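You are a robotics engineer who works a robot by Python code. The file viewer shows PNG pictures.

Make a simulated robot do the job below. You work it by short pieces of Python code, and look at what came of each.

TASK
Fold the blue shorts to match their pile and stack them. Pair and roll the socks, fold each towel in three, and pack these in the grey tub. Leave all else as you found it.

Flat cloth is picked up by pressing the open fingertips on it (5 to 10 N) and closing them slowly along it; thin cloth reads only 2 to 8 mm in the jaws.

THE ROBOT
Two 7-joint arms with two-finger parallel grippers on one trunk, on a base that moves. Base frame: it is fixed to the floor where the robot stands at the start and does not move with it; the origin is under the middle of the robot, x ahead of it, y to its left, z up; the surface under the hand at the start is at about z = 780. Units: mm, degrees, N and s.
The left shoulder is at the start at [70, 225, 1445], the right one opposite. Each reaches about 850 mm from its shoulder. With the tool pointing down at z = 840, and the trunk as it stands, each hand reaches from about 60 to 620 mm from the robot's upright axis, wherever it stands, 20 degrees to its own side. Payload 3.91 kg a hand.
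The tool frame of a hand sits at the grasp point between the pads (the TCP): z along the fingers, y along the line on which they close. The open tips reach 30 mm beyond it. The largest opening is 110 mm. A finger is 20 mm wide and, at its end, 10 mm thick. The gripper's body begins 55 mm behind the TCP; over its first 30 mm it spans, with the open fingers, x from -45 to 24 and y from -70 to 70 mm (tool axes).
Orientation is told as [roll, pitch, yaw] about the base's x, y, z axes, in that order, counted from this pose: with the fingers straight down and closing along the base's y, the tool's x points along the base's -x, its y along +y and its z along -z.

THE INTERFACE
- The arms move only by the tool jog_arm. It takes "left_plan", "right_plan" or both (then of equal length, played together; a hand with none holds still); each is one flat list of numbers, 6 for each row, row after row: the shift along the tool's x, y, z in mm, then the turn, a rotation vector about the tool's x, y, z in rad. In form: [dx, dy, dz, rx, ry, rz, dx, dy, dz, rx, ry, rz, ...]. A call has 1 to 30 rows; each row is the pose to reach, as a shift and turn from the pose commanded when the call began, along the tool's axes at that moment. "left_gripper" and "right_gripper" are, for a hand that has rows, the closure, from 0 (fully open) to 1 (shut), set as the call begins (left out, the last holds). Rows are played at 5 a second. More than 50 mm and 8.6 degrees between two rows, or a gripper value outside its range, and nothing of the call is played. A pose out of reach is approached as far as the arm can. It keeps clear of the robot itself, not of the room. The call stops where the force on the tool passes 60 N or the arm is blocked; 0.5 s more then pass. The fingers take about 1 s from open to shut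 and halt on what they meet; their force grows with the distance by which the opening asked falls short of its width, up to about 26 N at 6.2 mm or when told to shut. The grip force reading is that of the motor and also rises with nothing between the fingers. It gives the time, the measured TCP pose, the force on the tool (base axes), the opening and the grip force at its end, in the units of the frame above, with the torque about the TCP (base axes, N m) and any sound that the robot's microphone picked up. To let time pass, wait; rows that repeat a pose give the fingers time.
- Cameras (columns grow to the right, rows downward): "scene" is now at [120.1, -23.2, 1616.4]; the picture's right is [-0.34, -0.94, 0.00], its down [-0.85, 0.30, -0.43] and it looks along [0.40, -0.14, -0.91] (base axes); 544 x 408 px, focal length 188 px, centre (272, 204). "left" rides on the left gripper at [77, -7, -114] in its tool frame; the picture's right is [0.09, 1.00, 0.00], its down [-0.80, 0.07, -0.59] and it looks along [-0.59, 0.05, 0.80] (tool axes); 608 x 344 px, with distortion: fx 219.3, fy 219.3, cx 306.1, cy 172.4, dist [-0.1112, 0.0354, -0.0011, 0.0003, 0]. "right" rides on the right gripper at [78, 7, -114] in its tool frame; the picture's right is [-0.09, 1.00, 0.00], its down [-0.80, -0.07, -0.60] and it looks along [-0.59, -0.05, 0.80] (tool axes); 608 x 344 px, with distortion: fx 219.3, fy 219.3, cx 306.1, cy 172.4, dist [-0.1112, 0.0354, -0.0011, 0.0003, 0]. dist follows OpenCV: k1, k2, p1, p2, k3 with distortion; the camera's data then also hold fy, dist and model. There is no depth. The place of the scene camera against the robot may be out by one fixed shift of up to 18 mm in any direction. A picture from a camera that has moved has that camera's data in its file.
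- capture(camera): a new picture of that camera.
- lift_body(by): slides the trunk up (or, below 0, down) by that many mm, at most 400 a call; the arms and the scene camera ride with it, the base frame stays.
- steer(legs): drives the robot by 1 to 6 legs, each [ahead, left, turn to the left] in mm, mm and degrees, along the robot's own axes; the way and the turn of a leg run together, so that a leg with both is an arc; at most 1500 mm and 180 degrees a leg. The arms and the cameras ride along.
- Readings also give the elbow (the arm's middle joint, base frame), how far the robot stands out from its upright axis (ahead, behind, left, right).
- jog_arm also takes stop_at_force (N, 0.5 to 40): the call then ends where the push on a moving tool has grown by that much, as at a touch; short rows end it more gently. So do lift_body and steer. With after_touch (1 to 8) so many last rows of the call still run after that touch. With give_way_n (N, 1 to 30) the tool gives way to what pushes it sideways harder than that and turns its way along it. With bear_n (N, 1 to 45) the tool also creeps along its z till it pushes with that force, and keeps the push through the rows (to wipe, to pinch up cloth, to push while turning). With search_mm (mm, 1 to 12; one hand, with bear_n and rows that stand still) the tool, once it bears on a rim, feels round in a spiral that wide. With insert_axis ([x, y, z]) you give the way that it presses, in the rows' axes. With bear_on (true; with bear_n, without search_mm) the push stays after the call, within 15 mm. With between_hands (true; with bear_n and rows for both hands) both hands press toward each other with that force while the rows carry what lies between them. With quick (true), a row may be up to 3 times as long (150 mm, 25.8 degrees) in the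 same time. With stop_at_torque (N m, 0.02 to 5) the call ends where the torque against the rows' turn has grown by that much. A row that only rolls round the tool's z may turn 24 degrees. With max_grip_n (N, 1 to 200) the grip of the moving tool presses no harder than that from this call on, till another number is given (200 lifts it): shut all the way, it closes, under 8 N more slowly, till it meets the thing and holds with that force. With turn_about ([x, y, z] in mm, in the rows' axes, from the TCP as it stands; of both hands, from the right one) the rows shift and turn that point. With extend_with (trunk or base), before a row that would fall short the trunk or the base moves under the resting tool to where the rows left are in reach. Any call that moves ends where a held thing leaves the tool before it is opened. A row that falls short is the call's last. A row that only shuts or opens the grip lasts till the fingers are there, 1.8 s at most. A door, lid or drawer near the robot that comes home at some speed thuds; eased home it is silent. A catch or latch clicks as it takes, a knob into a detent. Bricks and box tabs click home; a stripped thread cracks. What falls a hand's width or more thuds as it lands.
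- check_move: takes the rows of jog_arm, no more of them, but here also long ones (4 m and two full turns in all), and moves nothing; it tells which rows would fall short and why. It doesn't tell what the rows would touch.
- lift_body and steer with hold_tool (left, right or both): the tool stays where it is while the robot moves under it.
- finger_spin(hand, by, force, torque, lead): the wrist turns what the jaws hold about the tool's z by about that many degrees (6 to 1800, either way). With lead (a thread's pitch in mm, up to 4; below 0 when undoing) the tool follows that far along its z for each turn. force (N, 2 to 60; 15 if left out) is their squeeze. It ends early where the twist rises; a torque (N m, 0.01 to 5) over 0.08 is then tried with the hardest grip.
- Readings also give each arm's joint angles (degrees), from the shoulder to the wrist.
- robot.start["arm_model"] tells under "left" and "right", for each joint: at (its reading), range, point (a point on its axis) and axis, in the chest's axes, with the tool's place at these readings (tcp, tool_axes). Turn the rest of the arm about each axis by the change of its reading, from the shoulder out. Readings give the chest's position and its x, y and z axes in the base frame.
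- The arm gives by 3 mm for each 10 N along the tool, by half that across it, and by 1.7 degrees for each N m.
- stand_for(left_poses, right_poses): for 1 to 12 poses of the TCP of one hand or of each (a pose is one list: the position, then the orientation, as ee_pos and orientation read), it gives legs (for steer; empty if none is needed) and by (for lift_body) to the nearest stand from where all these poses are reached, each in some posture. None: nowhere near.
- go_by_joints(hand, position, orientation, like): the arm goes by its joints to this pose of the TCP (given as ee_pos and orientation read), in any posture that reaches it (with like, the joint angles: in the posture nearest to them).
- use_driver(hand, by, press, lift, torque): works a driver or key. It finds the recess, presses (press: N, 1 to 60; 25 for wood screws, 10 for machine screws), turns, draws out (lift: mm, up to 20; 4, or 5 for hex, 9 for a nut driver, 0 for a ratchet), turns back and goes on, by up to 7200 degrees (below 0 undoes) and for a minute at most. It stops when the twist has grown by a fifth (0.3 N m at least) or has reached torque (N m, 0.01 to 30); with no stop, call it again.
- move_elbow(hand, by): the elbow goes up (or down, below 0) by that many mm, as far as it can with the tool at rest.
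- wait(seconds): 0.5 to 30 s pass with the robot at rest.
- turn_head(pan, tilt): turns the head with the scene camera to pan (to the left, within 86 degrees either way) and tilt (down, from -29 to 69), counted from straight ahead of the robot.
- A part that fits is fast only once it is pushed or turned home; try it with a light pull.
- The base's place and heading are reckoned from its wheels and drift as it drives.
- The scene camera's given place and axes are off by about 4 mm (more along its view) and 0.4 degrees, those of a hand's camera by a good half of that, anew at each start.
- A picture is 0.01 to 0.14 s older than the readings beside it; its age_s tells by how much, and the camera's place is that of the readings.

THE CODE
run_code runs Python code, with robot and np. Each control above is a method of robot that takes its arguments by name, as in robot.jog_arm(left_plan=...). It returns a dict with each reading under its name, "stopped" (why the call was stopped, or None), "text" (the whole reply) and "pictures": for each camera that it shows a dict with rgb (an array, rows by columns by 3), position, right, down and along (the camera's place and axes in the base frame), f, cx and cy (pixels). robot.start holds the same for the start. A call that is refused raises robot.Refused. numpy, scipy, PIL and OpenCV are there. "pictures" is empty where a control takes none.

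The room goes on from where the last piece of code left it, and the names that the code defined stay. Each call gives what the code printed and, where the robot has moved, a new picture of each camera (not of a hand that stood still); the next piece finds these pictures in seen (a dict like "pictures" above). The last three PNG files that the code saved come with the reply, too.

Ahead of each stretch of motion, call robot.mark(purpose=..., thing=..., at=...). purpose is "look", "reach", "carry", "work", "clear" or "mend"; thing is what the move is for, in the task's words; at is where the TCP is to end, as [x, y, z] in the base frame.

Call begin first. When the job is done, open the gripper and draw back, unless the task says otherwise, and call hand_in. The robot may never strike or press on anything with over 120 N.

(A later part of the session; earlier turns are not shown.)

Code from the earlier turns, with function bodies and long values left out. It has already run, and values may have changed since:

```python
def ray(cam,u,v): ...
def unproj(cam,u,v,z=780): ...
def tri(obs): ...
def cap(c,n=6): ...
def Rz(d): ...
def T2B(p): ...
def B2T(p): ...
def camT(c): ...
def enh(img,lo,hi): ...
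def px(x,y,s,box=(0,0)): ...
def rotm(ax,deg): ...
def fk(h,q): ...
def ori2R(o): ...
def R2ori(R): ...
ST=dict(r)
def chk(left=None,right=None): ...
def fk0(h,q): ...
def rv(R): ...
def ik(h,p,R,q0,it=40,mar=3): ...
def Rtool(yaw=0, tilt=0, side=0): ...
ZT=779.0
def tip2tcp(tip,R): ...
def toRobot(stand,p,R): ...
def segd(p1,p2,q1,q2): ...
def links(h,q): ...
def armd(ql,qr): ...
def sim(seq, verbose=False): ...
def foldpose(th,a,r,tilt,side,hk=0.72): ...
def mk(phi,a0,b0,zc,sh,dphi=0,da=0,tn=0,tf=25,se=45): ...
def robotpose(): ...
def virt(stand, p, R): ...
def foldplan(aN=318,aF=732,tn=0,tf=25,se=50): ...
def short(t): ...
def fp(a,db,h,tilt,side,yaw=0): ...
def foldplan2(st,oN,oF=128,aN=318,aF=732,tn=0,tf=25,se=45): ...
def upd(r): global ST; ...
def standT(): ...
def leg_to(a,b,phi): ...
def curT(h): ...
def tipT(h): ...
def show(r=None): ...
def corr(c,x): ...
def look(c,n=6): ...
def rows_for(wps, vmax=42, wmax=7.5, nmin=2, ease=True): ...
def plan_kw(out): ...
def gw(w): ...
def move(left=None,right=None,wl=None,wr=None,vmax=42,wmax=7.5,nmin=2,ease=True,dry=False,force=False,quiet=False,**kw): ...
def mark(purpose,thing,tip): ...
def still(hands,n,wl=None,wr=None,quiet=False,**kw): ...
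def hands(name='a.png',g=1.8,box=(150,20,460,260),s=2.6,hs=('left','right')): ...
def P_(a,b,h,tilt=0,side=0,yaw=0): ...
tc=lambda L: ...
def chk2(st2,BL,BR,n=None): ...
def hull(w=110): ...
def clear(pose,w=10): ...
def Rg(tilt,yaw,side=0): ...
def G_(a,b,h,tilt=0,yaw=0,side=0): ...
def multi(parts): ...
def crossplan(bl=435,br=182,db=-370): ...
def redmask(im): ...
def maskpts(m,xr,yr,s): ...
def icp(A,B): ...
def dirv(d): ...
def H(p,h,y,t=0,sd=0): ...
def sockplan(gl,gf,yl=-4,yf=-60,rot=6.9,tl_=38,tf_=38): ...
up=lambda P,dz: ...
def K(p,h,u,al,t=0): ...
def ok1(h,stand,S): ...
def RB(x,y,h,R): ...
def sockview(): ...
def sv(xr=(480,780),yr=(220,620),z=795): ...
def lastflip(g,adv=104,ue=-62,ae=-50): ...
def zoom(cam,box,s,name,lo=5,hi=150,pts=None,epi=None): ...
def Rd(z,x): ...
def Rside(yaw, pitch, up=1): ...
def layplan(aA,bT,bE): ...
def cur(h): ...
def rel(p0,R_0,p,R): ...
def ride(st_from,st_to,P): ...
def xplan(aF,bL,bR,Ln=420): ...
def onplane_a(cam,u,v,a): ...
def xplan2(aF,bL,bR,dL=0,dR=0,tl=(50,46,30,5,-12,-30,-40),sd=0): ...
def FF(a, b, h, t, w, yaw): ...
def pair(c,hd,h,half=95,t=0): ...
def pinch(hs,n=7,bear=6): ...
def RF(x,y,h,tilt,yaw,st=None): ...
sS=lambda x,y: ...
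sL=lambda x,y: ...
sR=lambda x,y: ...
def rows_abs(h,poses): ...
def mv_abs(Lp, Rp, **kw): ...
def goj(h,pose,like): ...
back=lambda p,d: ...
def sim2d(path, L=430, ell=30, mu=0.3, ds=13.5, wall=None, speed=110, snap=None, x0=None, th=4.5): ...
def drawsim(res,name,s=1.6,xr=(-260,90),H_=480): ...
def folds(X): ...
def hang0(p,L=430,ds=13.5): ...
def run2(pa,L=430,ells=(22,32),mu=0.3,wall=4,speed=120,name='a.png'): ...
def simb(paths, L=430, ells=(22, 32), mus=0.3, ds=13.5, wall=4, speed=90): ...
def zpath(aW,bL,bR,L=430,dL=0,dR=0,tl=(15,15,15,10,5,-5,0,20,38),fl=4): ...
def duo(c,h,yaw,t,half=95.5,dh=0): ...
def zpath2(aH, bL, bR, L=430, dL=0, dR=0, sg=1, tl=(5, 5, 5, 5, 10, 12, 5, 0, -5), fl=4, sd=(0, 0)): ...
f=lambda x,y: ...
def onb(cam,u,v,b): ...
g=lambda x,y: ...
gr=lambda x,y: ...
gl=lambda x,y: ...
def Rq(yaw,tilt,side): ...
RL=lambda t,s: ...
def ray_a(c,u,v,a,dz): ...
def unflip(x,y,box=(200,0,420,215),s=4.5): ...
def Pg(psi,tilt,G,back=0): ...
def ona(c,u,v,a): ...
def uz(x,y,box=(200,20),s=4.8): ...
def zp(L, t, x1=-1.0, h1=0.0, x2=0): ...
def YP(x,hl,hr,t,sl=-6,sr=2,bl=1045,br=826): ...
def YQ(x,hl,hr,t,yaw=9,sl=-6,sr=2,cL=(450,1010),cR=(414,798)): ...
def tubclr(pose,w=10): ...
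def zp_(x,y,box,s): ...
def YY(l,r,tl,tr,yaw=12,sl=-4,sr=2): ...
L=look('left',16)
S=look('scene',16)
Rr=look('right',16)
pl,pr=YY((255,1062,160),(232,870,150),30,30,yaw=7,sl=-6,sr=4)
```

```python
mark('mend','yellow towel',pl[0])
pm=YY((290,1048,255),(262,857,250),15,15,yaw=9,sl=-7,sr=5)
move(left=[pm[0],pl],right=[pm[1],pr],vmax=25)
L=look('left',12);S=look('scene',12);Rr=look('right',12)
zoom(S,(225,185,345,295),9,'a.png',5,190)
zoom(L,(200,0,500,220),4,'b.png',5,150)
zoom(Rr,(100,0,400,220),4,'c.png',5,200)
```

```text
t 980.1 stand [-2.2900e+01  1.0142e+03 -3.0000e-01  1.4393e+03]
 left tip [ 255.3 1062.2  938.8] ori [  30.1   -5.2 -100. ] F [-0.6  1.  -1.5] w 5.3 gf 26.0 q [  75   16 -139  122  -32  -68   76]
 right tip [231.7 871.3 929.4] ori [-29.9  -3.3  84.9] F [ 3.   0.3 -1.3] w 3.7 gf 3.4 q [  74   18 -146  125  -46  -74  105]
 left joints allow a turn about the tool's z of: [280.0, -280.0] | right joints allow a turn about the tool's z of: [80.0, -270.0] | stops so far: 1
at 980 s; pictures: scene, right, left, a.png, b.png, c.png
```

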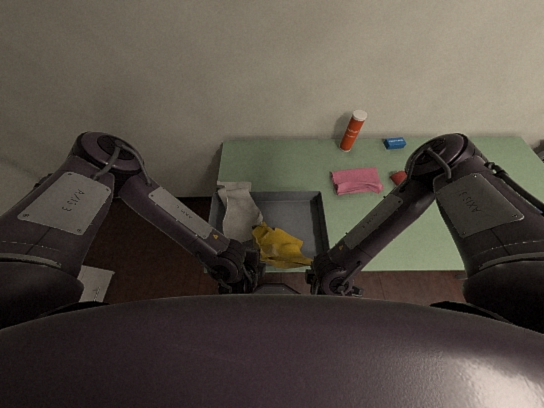

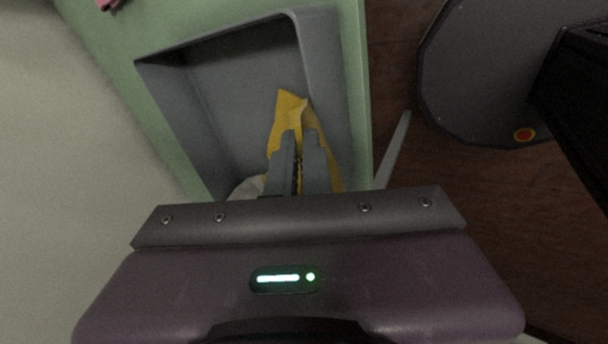

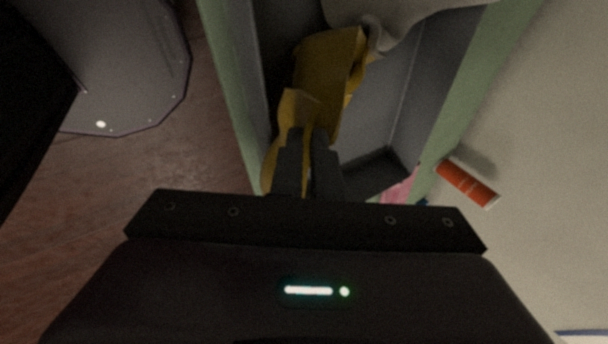

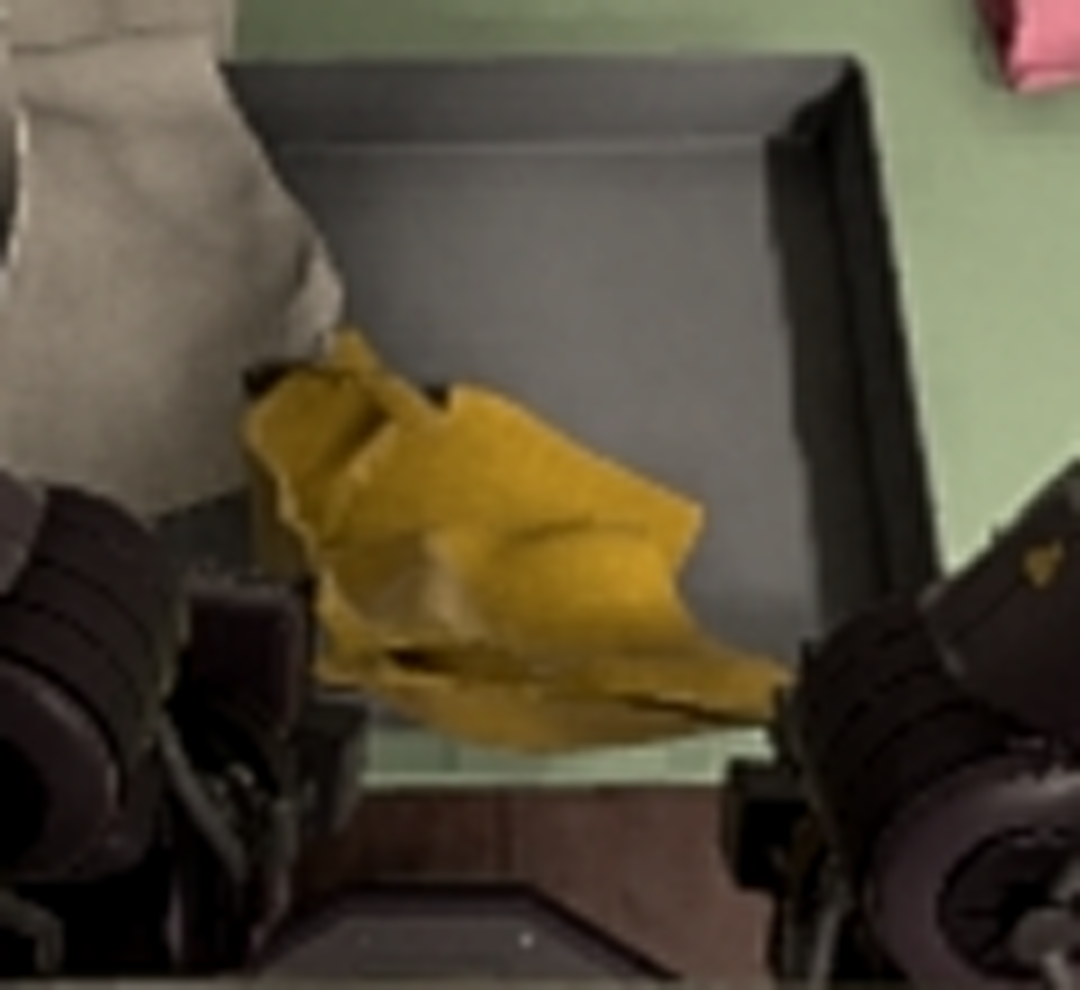

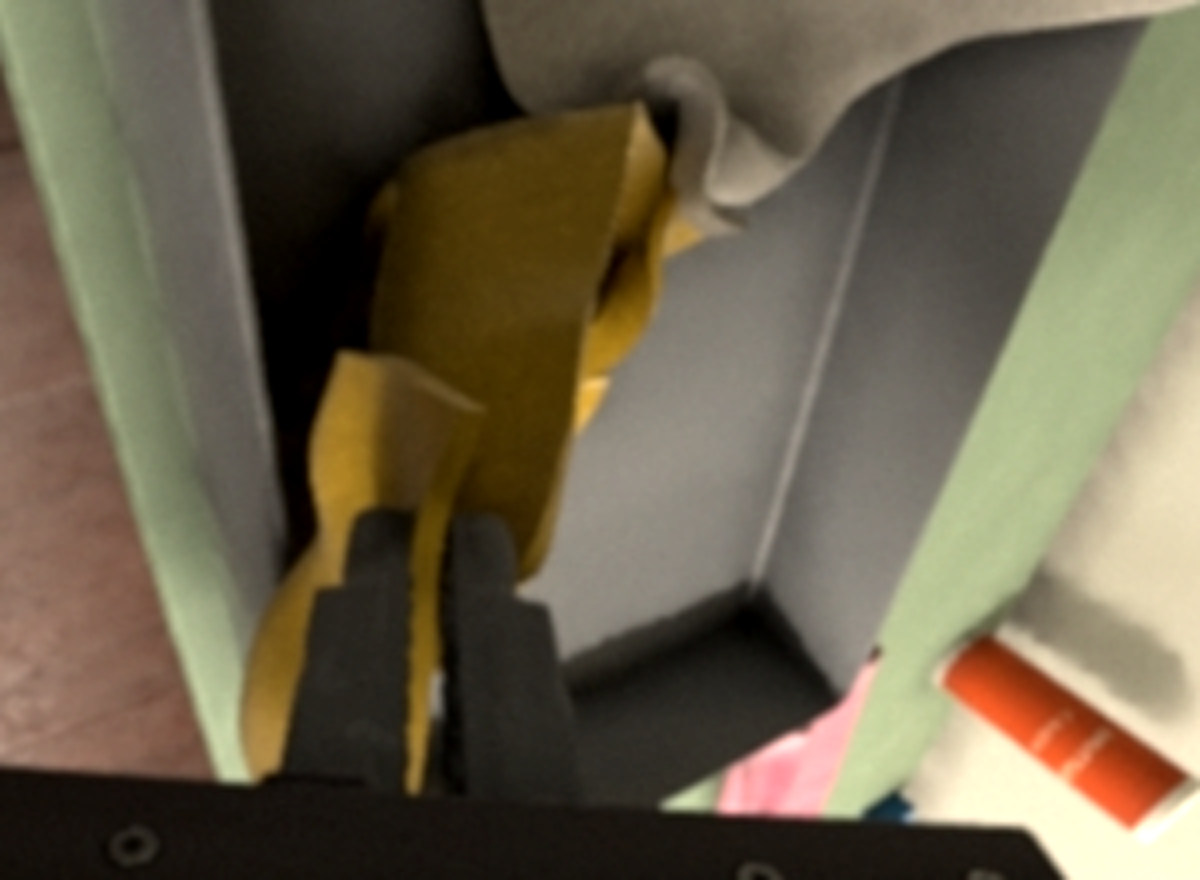

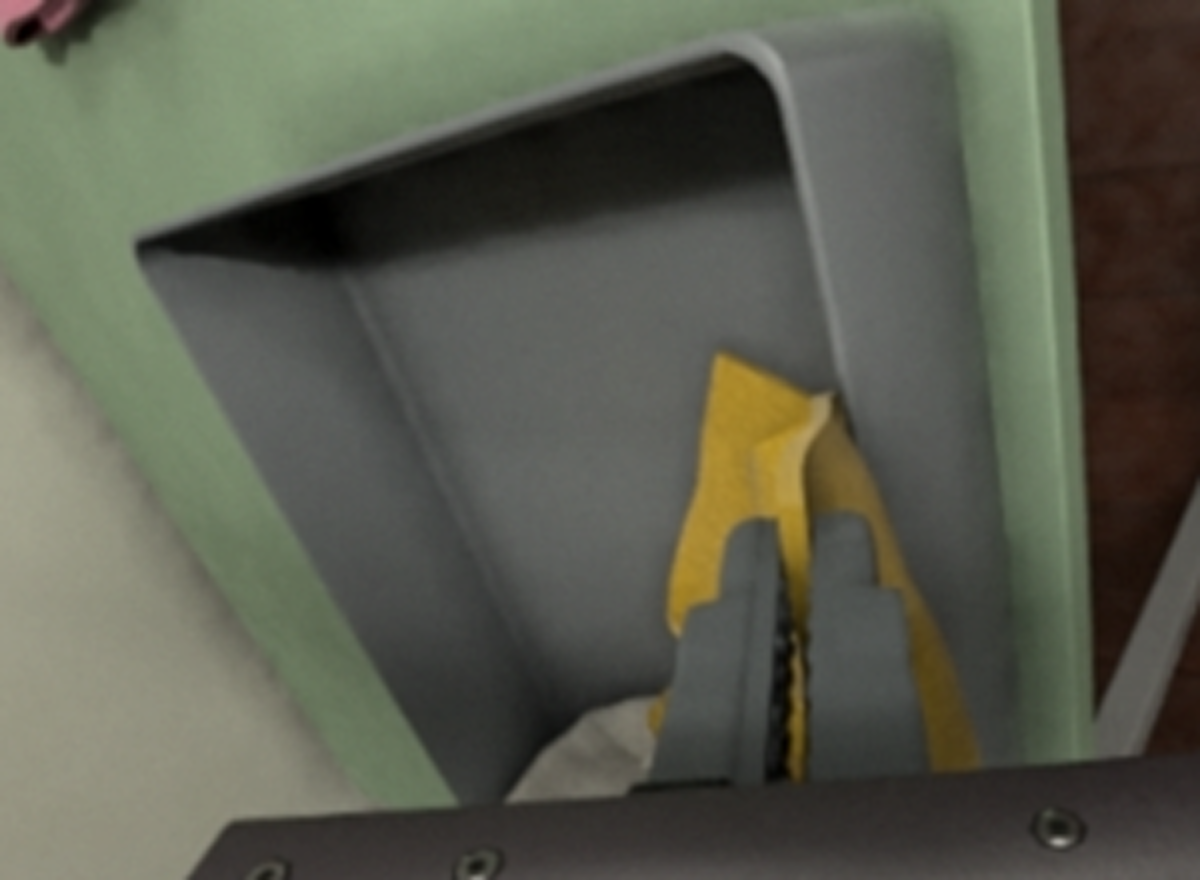

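```python
def sz(x,y): return 225+x/9-0.5,185+y/9-0.5
def lz(x,y): return 200+x/4-0.5,y/4-0.5
def T3(o):
    X,e=tri(o);print(np.round(X-[0,0,ZT]),e)
T3([(S,*sz(248,420)),(L,*lz(640,105))])
T3([(S,*sz(330,345)),(L,*lz(720,225))])
T3([(S,*sz(703,512)),(Rr,100+718/4-.5,352/4-.5)])
zs=[ZT+h for h in (140,120,100,80,60,40)]
zoom(S,(235,205,315,275),13,'a.png',20,190,epi=[(L,*lz(530,580),zs),(L,*lz(575,400),zs),(L,*lz(345,355),[ZT+h for h in (160,140,120)])])
```

```text
[ 387. 1103.   48.] [array([-0.5, -0.4]), array([-1.7,  2.1])]
[ 425. 1064.   51.] [array([-0.5, -0.4]), array([-1.7,  1.8])]
[351. 874.  11.] [array([ 0.3, -0.3]), array([1.2, 0.8])]
at 980 s; pictures: a.png
```

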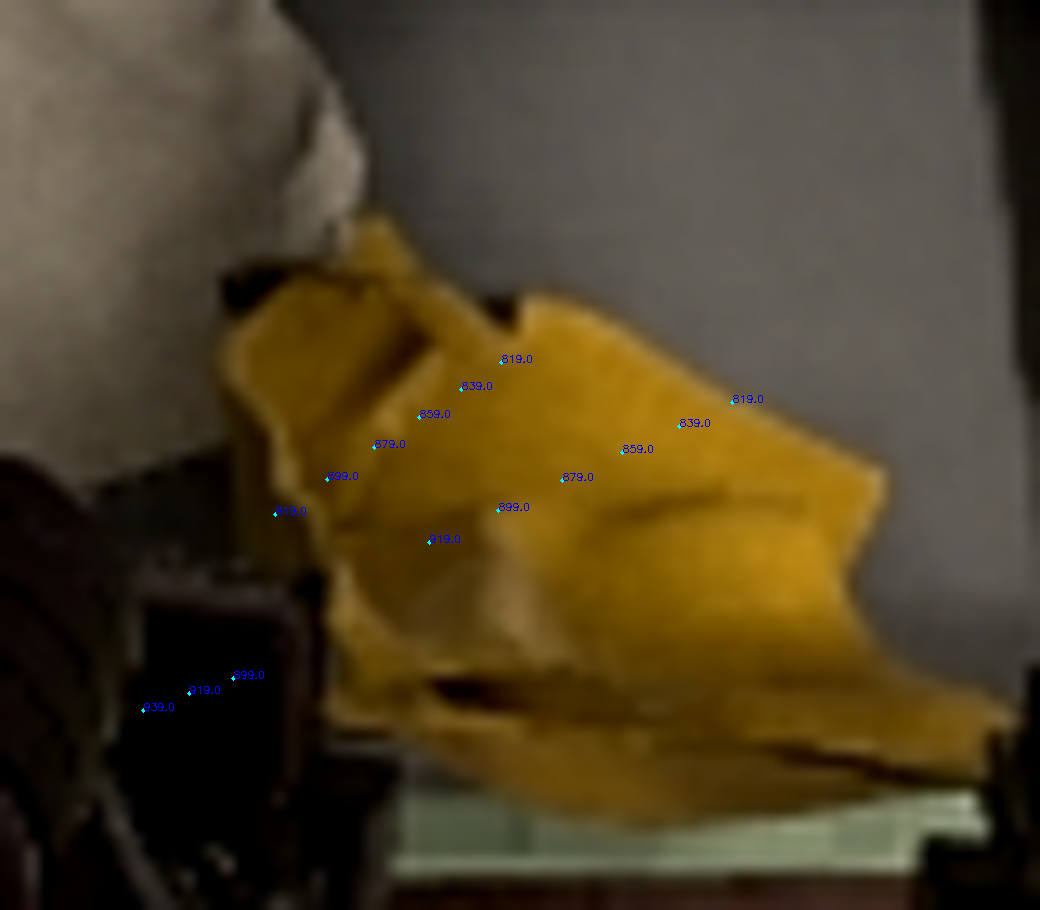

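```python
def PP(l,r,sl,sr,tl=0,tr=0,yaw=10): return YY(l,r,tl,tr,yaw,sl,sr)
for sr in (-25,-15,0,10):
    w1=PP((305,1048,265),(280,862,285),-12,4,12,12)
    w2=PP((350,1040,285),(335,905,400),-35,sr/2,4,4)
    w3=PP((380,1035,285),(372,990,457),-55,sr)
    print(sr,end=' ');move(left=[w1[0],w2[0],w3[0]],right=[w1[1],w2[1],w3[1]],vmax=30,dry=True)
```

```text
-25 rows 15 right hand would fall short: row 1 (row 1: joint 3 at its end (1 is at the shoulder); short by 12.0 mm and 2.0 degrees; another posture of the arm reaches the last pose; with extend_with the robot looks for a place from which the rows are in reach)
-15 rows 15 every row is in reach
0 rows 15 every row is in reach
10 rows 15 every row is in reach
at 980 s; pictures: scene
```

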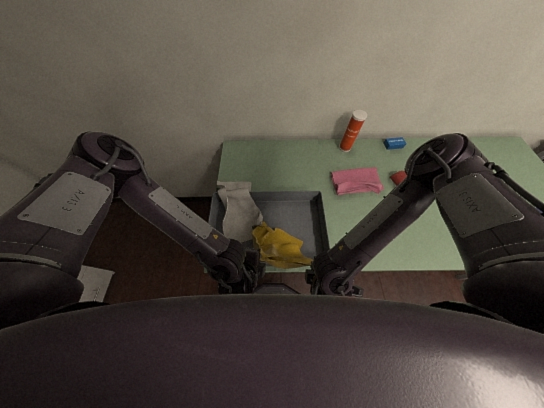

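```python
sr=-4
w1=PP((305,1048,265),(280,862,285),-12,4,12,12)
w2=PP((350,1040,285),(335,905,400),-35,0,4,4)
w3=PP((380,1035,285),(372,990,455),-55,sr)
mark('mend','yellow towel',w3[0][0])
move(left=[w1[0],w2[0],w3[0]],right=[w1[1],w2[1],w3[1]],vmax=28,max_grip_n=200)
L=look('left',12);S=look('scene',12);Rr=look('right',12)
zoom(S,(215,140,345,275),8,'a.png',5,190)
zoom(L,(170,0,470,220),4,'b.png',5,150)
zoom(Rr,(150,0,450,220),4,'c.png',5,200)
```

```text
t 984.5 stand [-2.2900e+01  1.0142e+03 -3.0000e-01  1.4397e+03]
 left tip [ 379.7 1034.9 1063.6] ori [   0.4  -54.8 -100. ] F [-1.4 -0.4 -2.3] w 5.1 gf 25.8 q [  72   52 -104  104  -29   25   42]
 right tip [ 371.5  989.2 1234.7] ori [-0.1  3.7 79.9] F [ 2.3 -2.2 -1.8] w 3.7 gf 3.8 q [ 127   14 -111  111  -70   30  105]
 left joints allow a turn about the tool's z of: [230.0, -140.0] | right joints allow a turn about the tool's z of: [70.0, -300.0] | stops so far: 1
at 988 s; pictures: scene, right, left, a.png, b.png, c.png
```

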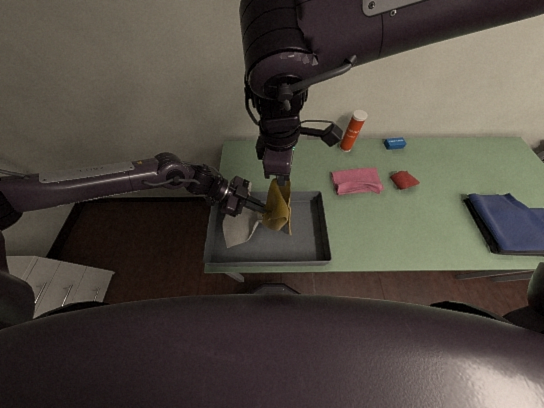

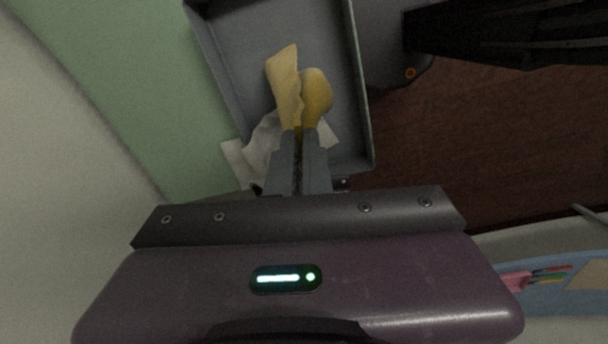

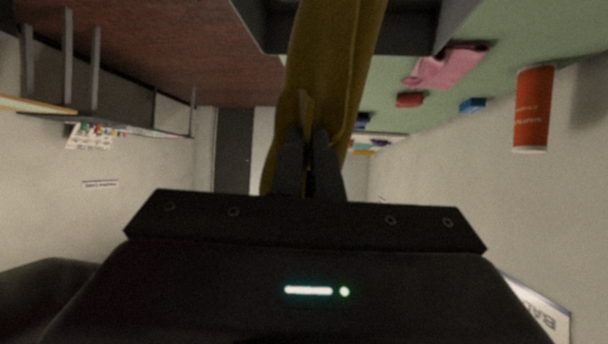

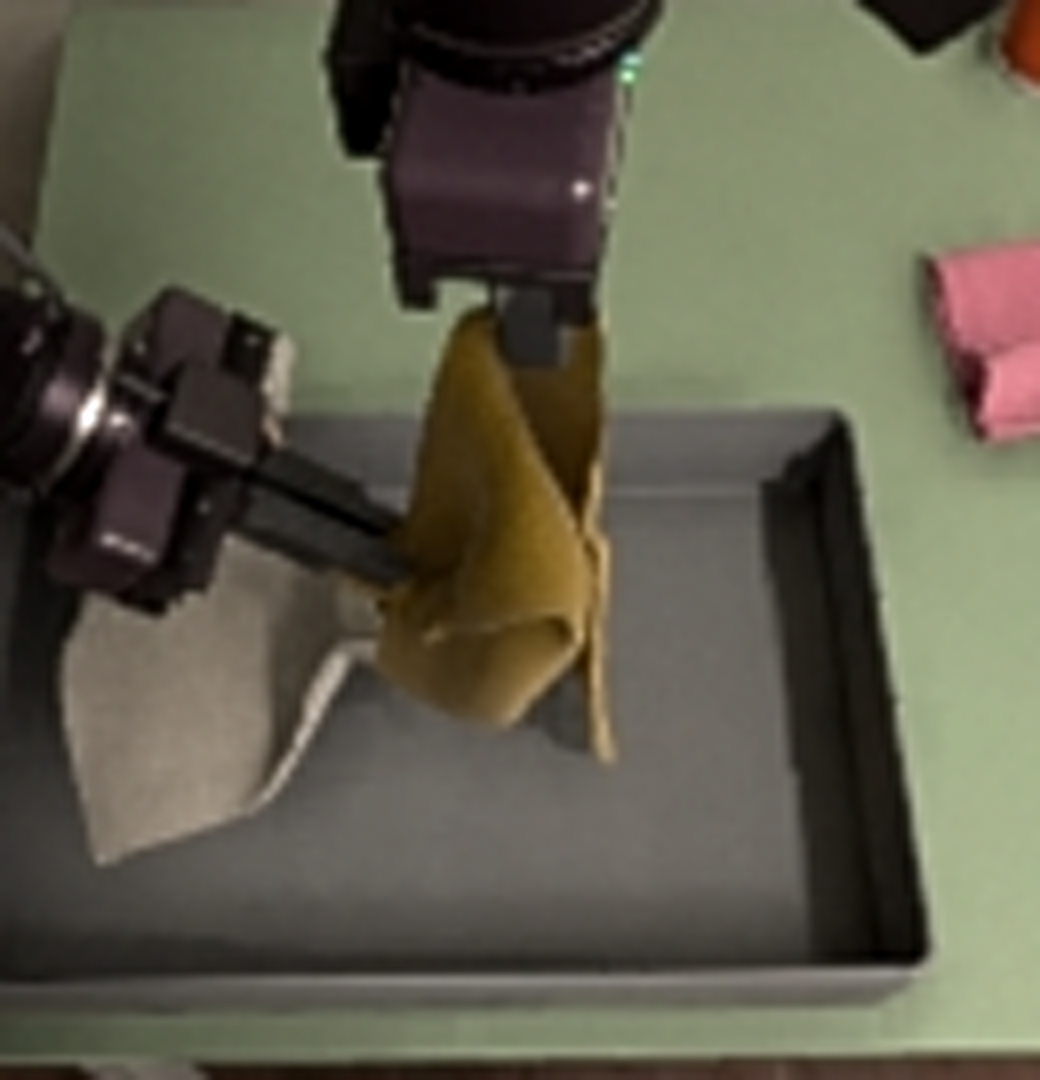

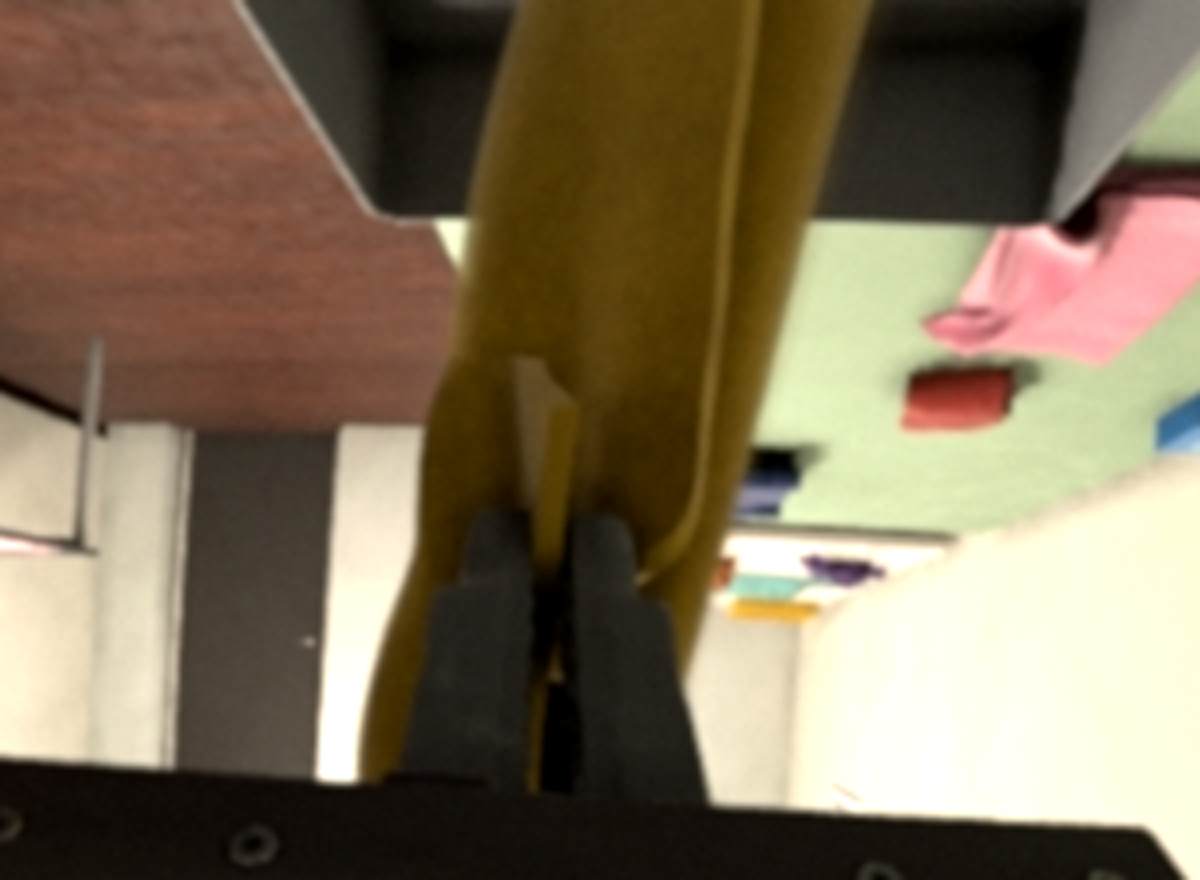

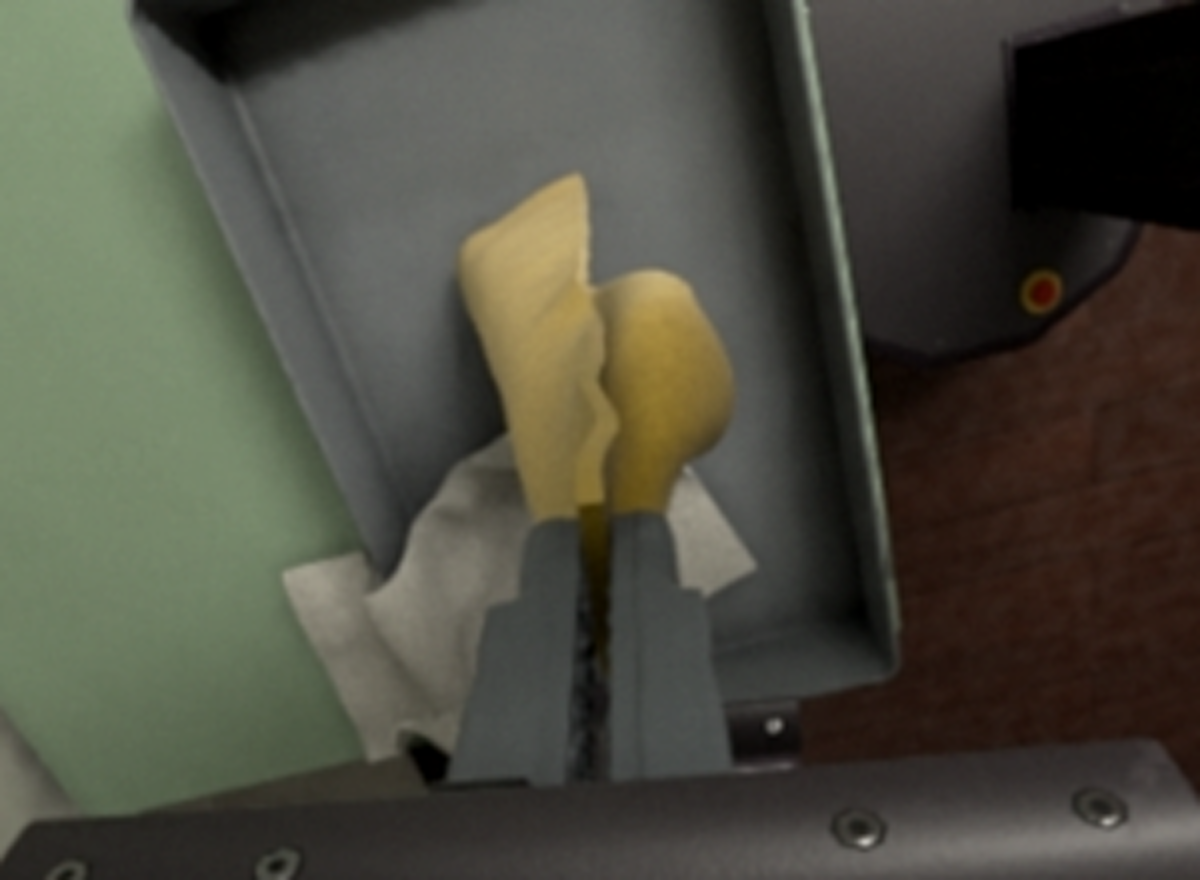

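```python
mark('mend','yellow towel',tipT('left'))
r=upd(robot.jog_arm(left_plan=[0,0,4,0,0,0, 0,0,8,0,0,0, 0,0,11,0,0,0, 0,0,12,0,0,0],left_gripper=gw(16)));show(r)
L=look('left',12);S=look('scene',12);Rr=look('right',12)
zoom(S,(215,140,345,275),8,'a.png',5,190)
zoom(L,(170,0,470,220),4,'b.png',5,150)
zoom(Rr,(150,0,450,220),4,'c.png',5,200)
```

```text
t 989.1 stand [-2.2900e+01  1.0142e+03 -3.0000e-01  1.4397e+03]
 left tip [ 377.6 1025.6 1057. ] ori [   0.3  -54.9 -100. ] F [-1.2  0.6 -1.5] w 16.1 gf 0.1 q [  71   50 -104  103  -28   24   42]
 right tip [ 371.   988.7 1234.9] ori [-0.1  3.7 79.9] F [ 2.9 -1.9 -1.8] w 3.7 gf 3.7 q [ 127   14 -111  111  -70   30  105]
 left joints allow a turn about the tool's z of: [230.0, -140.0] | stops so far: 1
at 992 s; pictures: scene, left, a.png, b.png, c.png
```

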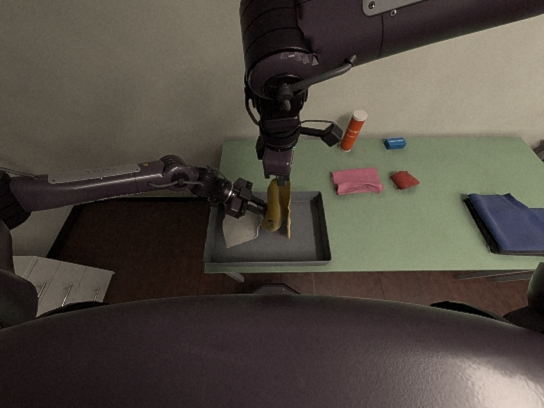

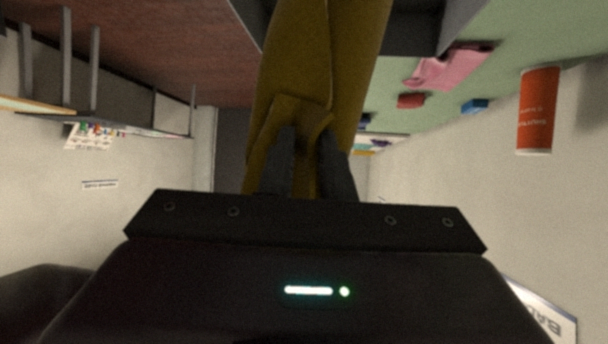

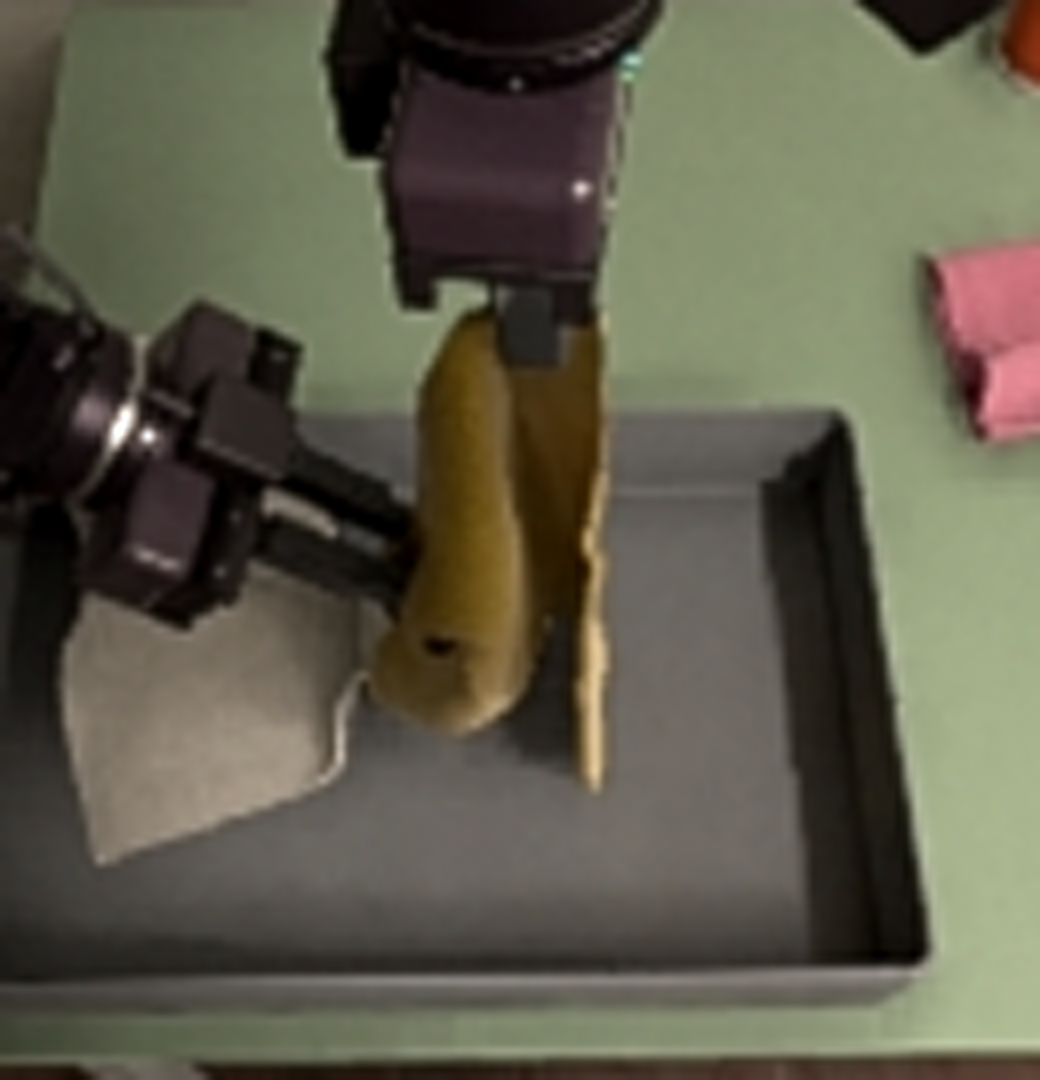

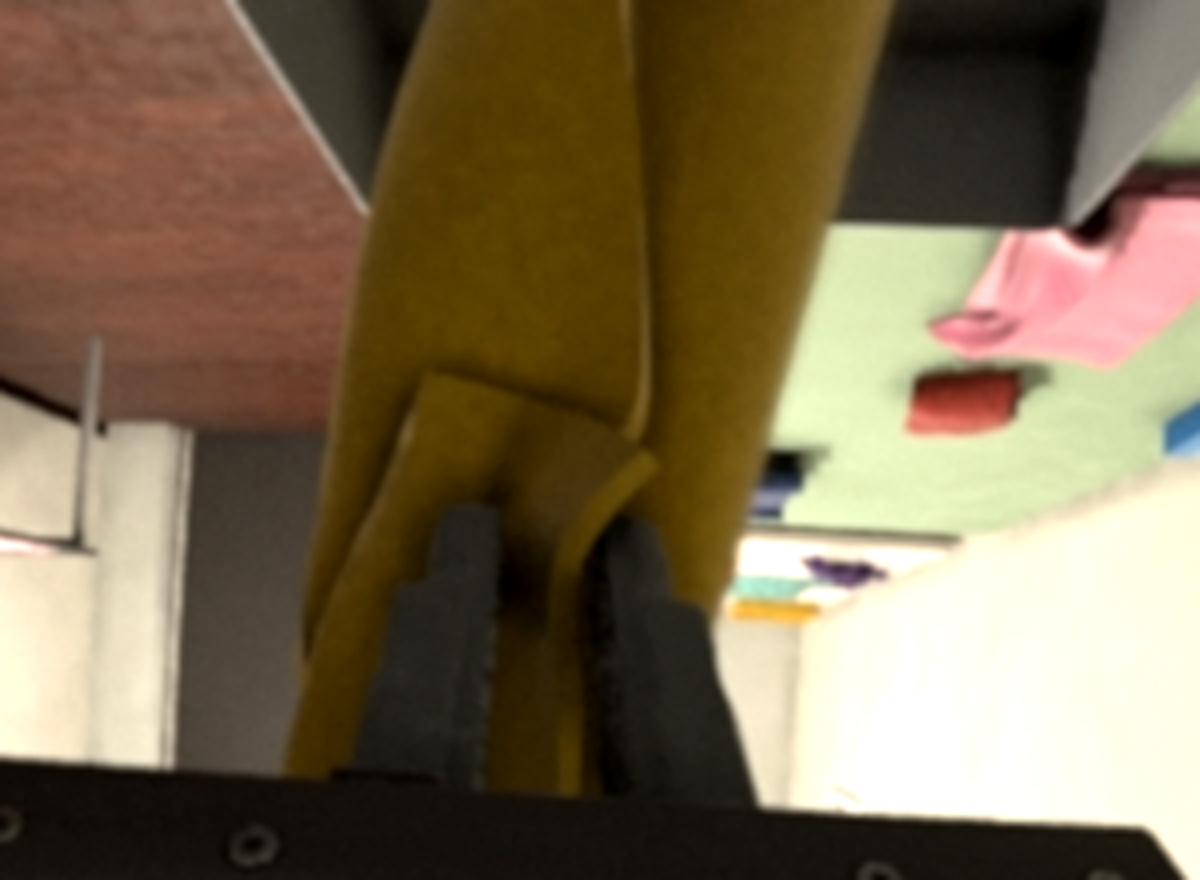

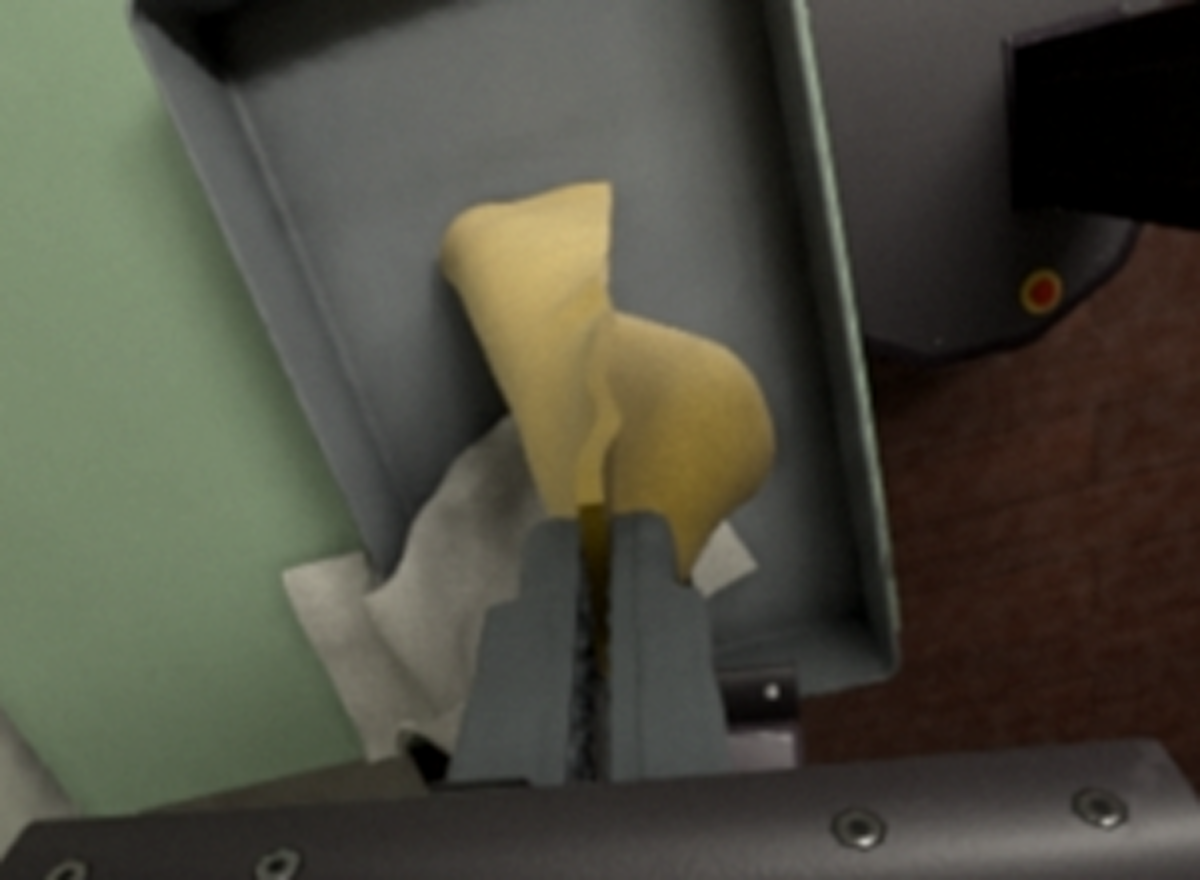

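```python
still(['left'],5,wl=0)
L=look('left',12);S=look('scene',12)
zoom(S,(215,140,345,275),8,'a.png',5,190)
zoom(L,(170,0,470,220),4,'b.png',5,150)
```

```text
t 993.9 stand [-2.2900e+01  1.0142e+03 -3.0000e-01  1.4397e+03]
 left tip [ 378.  1025.6 1056.3] ori [  0.  -55.1 -99.7] F [-1.2 -2.2  0. ] w 4.6 gf 26.0 q [  71   50 -104  103  -28   24   42]
 right tip [ 371.1  988.8 1234.9] ori [-0.1  3.7 79.9] F [ 3.  -1.9 -1.8] w 3.7 gf 3.8 q [ 127   14 -111  111  -70   30  105]
 left joints allow a turn about the tool's z of: [230.0, -140.0] | stops so far: 1
at 994 s; pictures: scene, left, a.png, b.png
```

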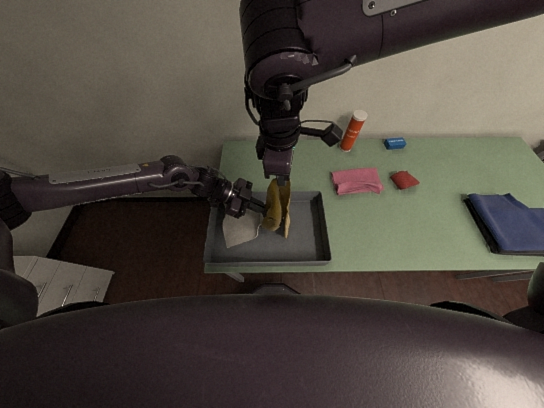

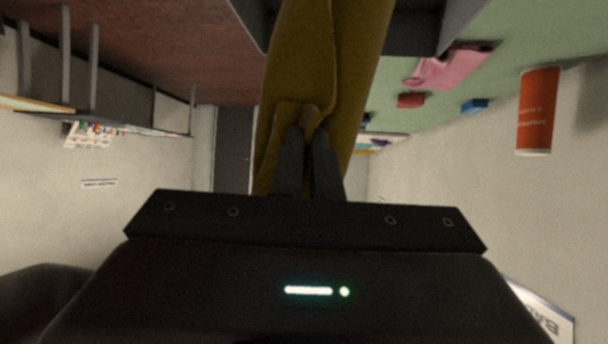

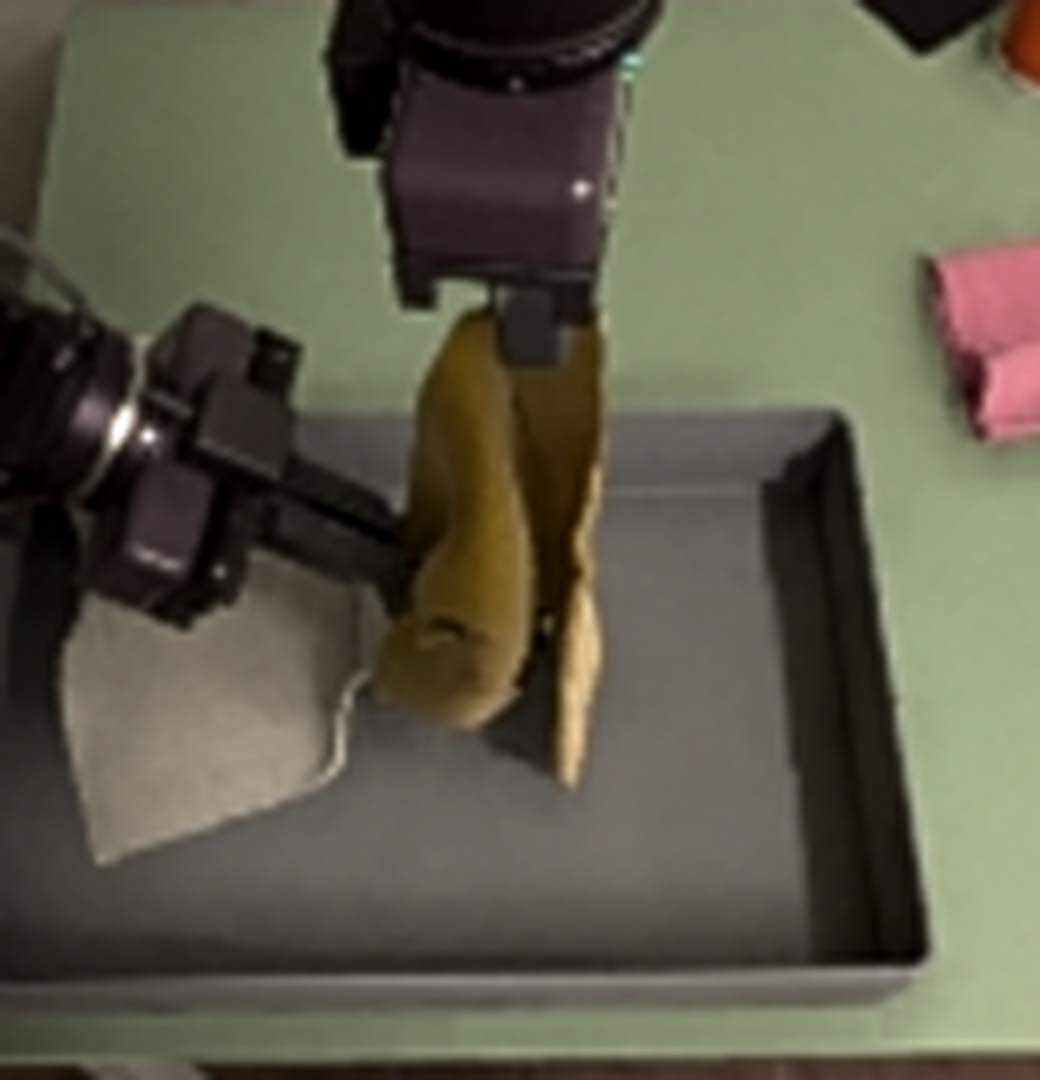

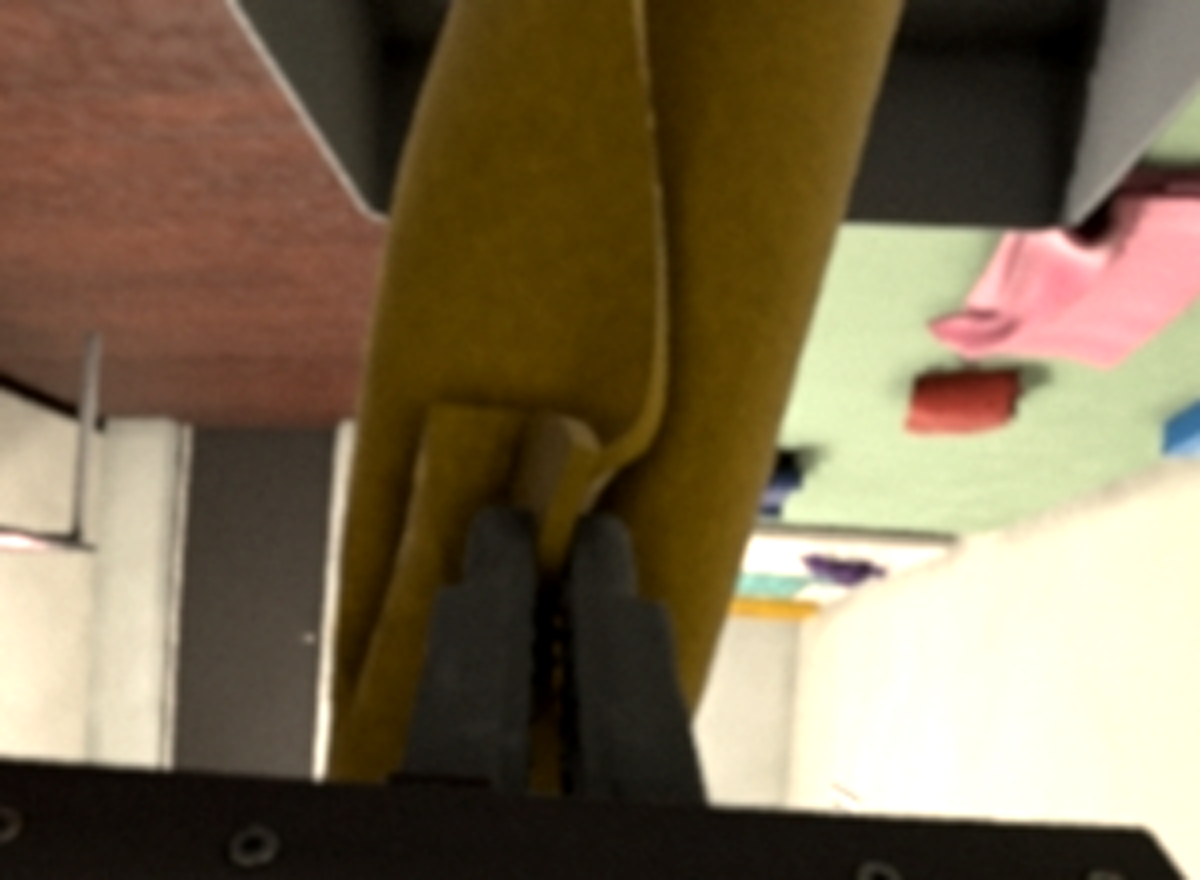

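```python
w1=PP((385,1035,320),(368,905,425),-35,2)
w2=PP((390,1035,345),(362,850,365),-14,8)
mark('mend','yellow towel',w2[0][0])
move(left=[w1[0],w2[0]],right=[w1[1],w2[1]],vmax=22)
L=look('left',12);S=look('scene',12);Rr=look('right',12)
zoom(S,(215,160,365,280),7,'a.png',5,190)
zoom(L,(200,0,440,200),5,'b.png',5,150)
zoom(Rr,(150,0,450,220),4,'c.png',5,200)
```

```text
t 996.7 stand [-2.2900e+01  1.0142e+03 -3.0000e-01  1.4389e+03]
 left tip [ 390.3 1033.7 1124. ] ori [  0.1 -13.9 -99.9] F [ 0.8 -0.2 -3.1] w 4.6 gf 26.5 q [  96   30 -103  110  -66    6   70]
 right tip [ 362.   848.5 1144.3] ori [ 0.1 -7.8 80. ] F [ 3.  -0.2 -2.3] w 3.7 gf 4.0 q [ 120   51 -125  128  -62    9   84]
 left joints allow a turn about the tool's z of: [260.0, -100.0] | right joints allow a turn about the tool's z of: [90.0, -260.0] | stops so far: 1
at 997 s; pictures: scene, right, left, a.png, b.png, c.png
```

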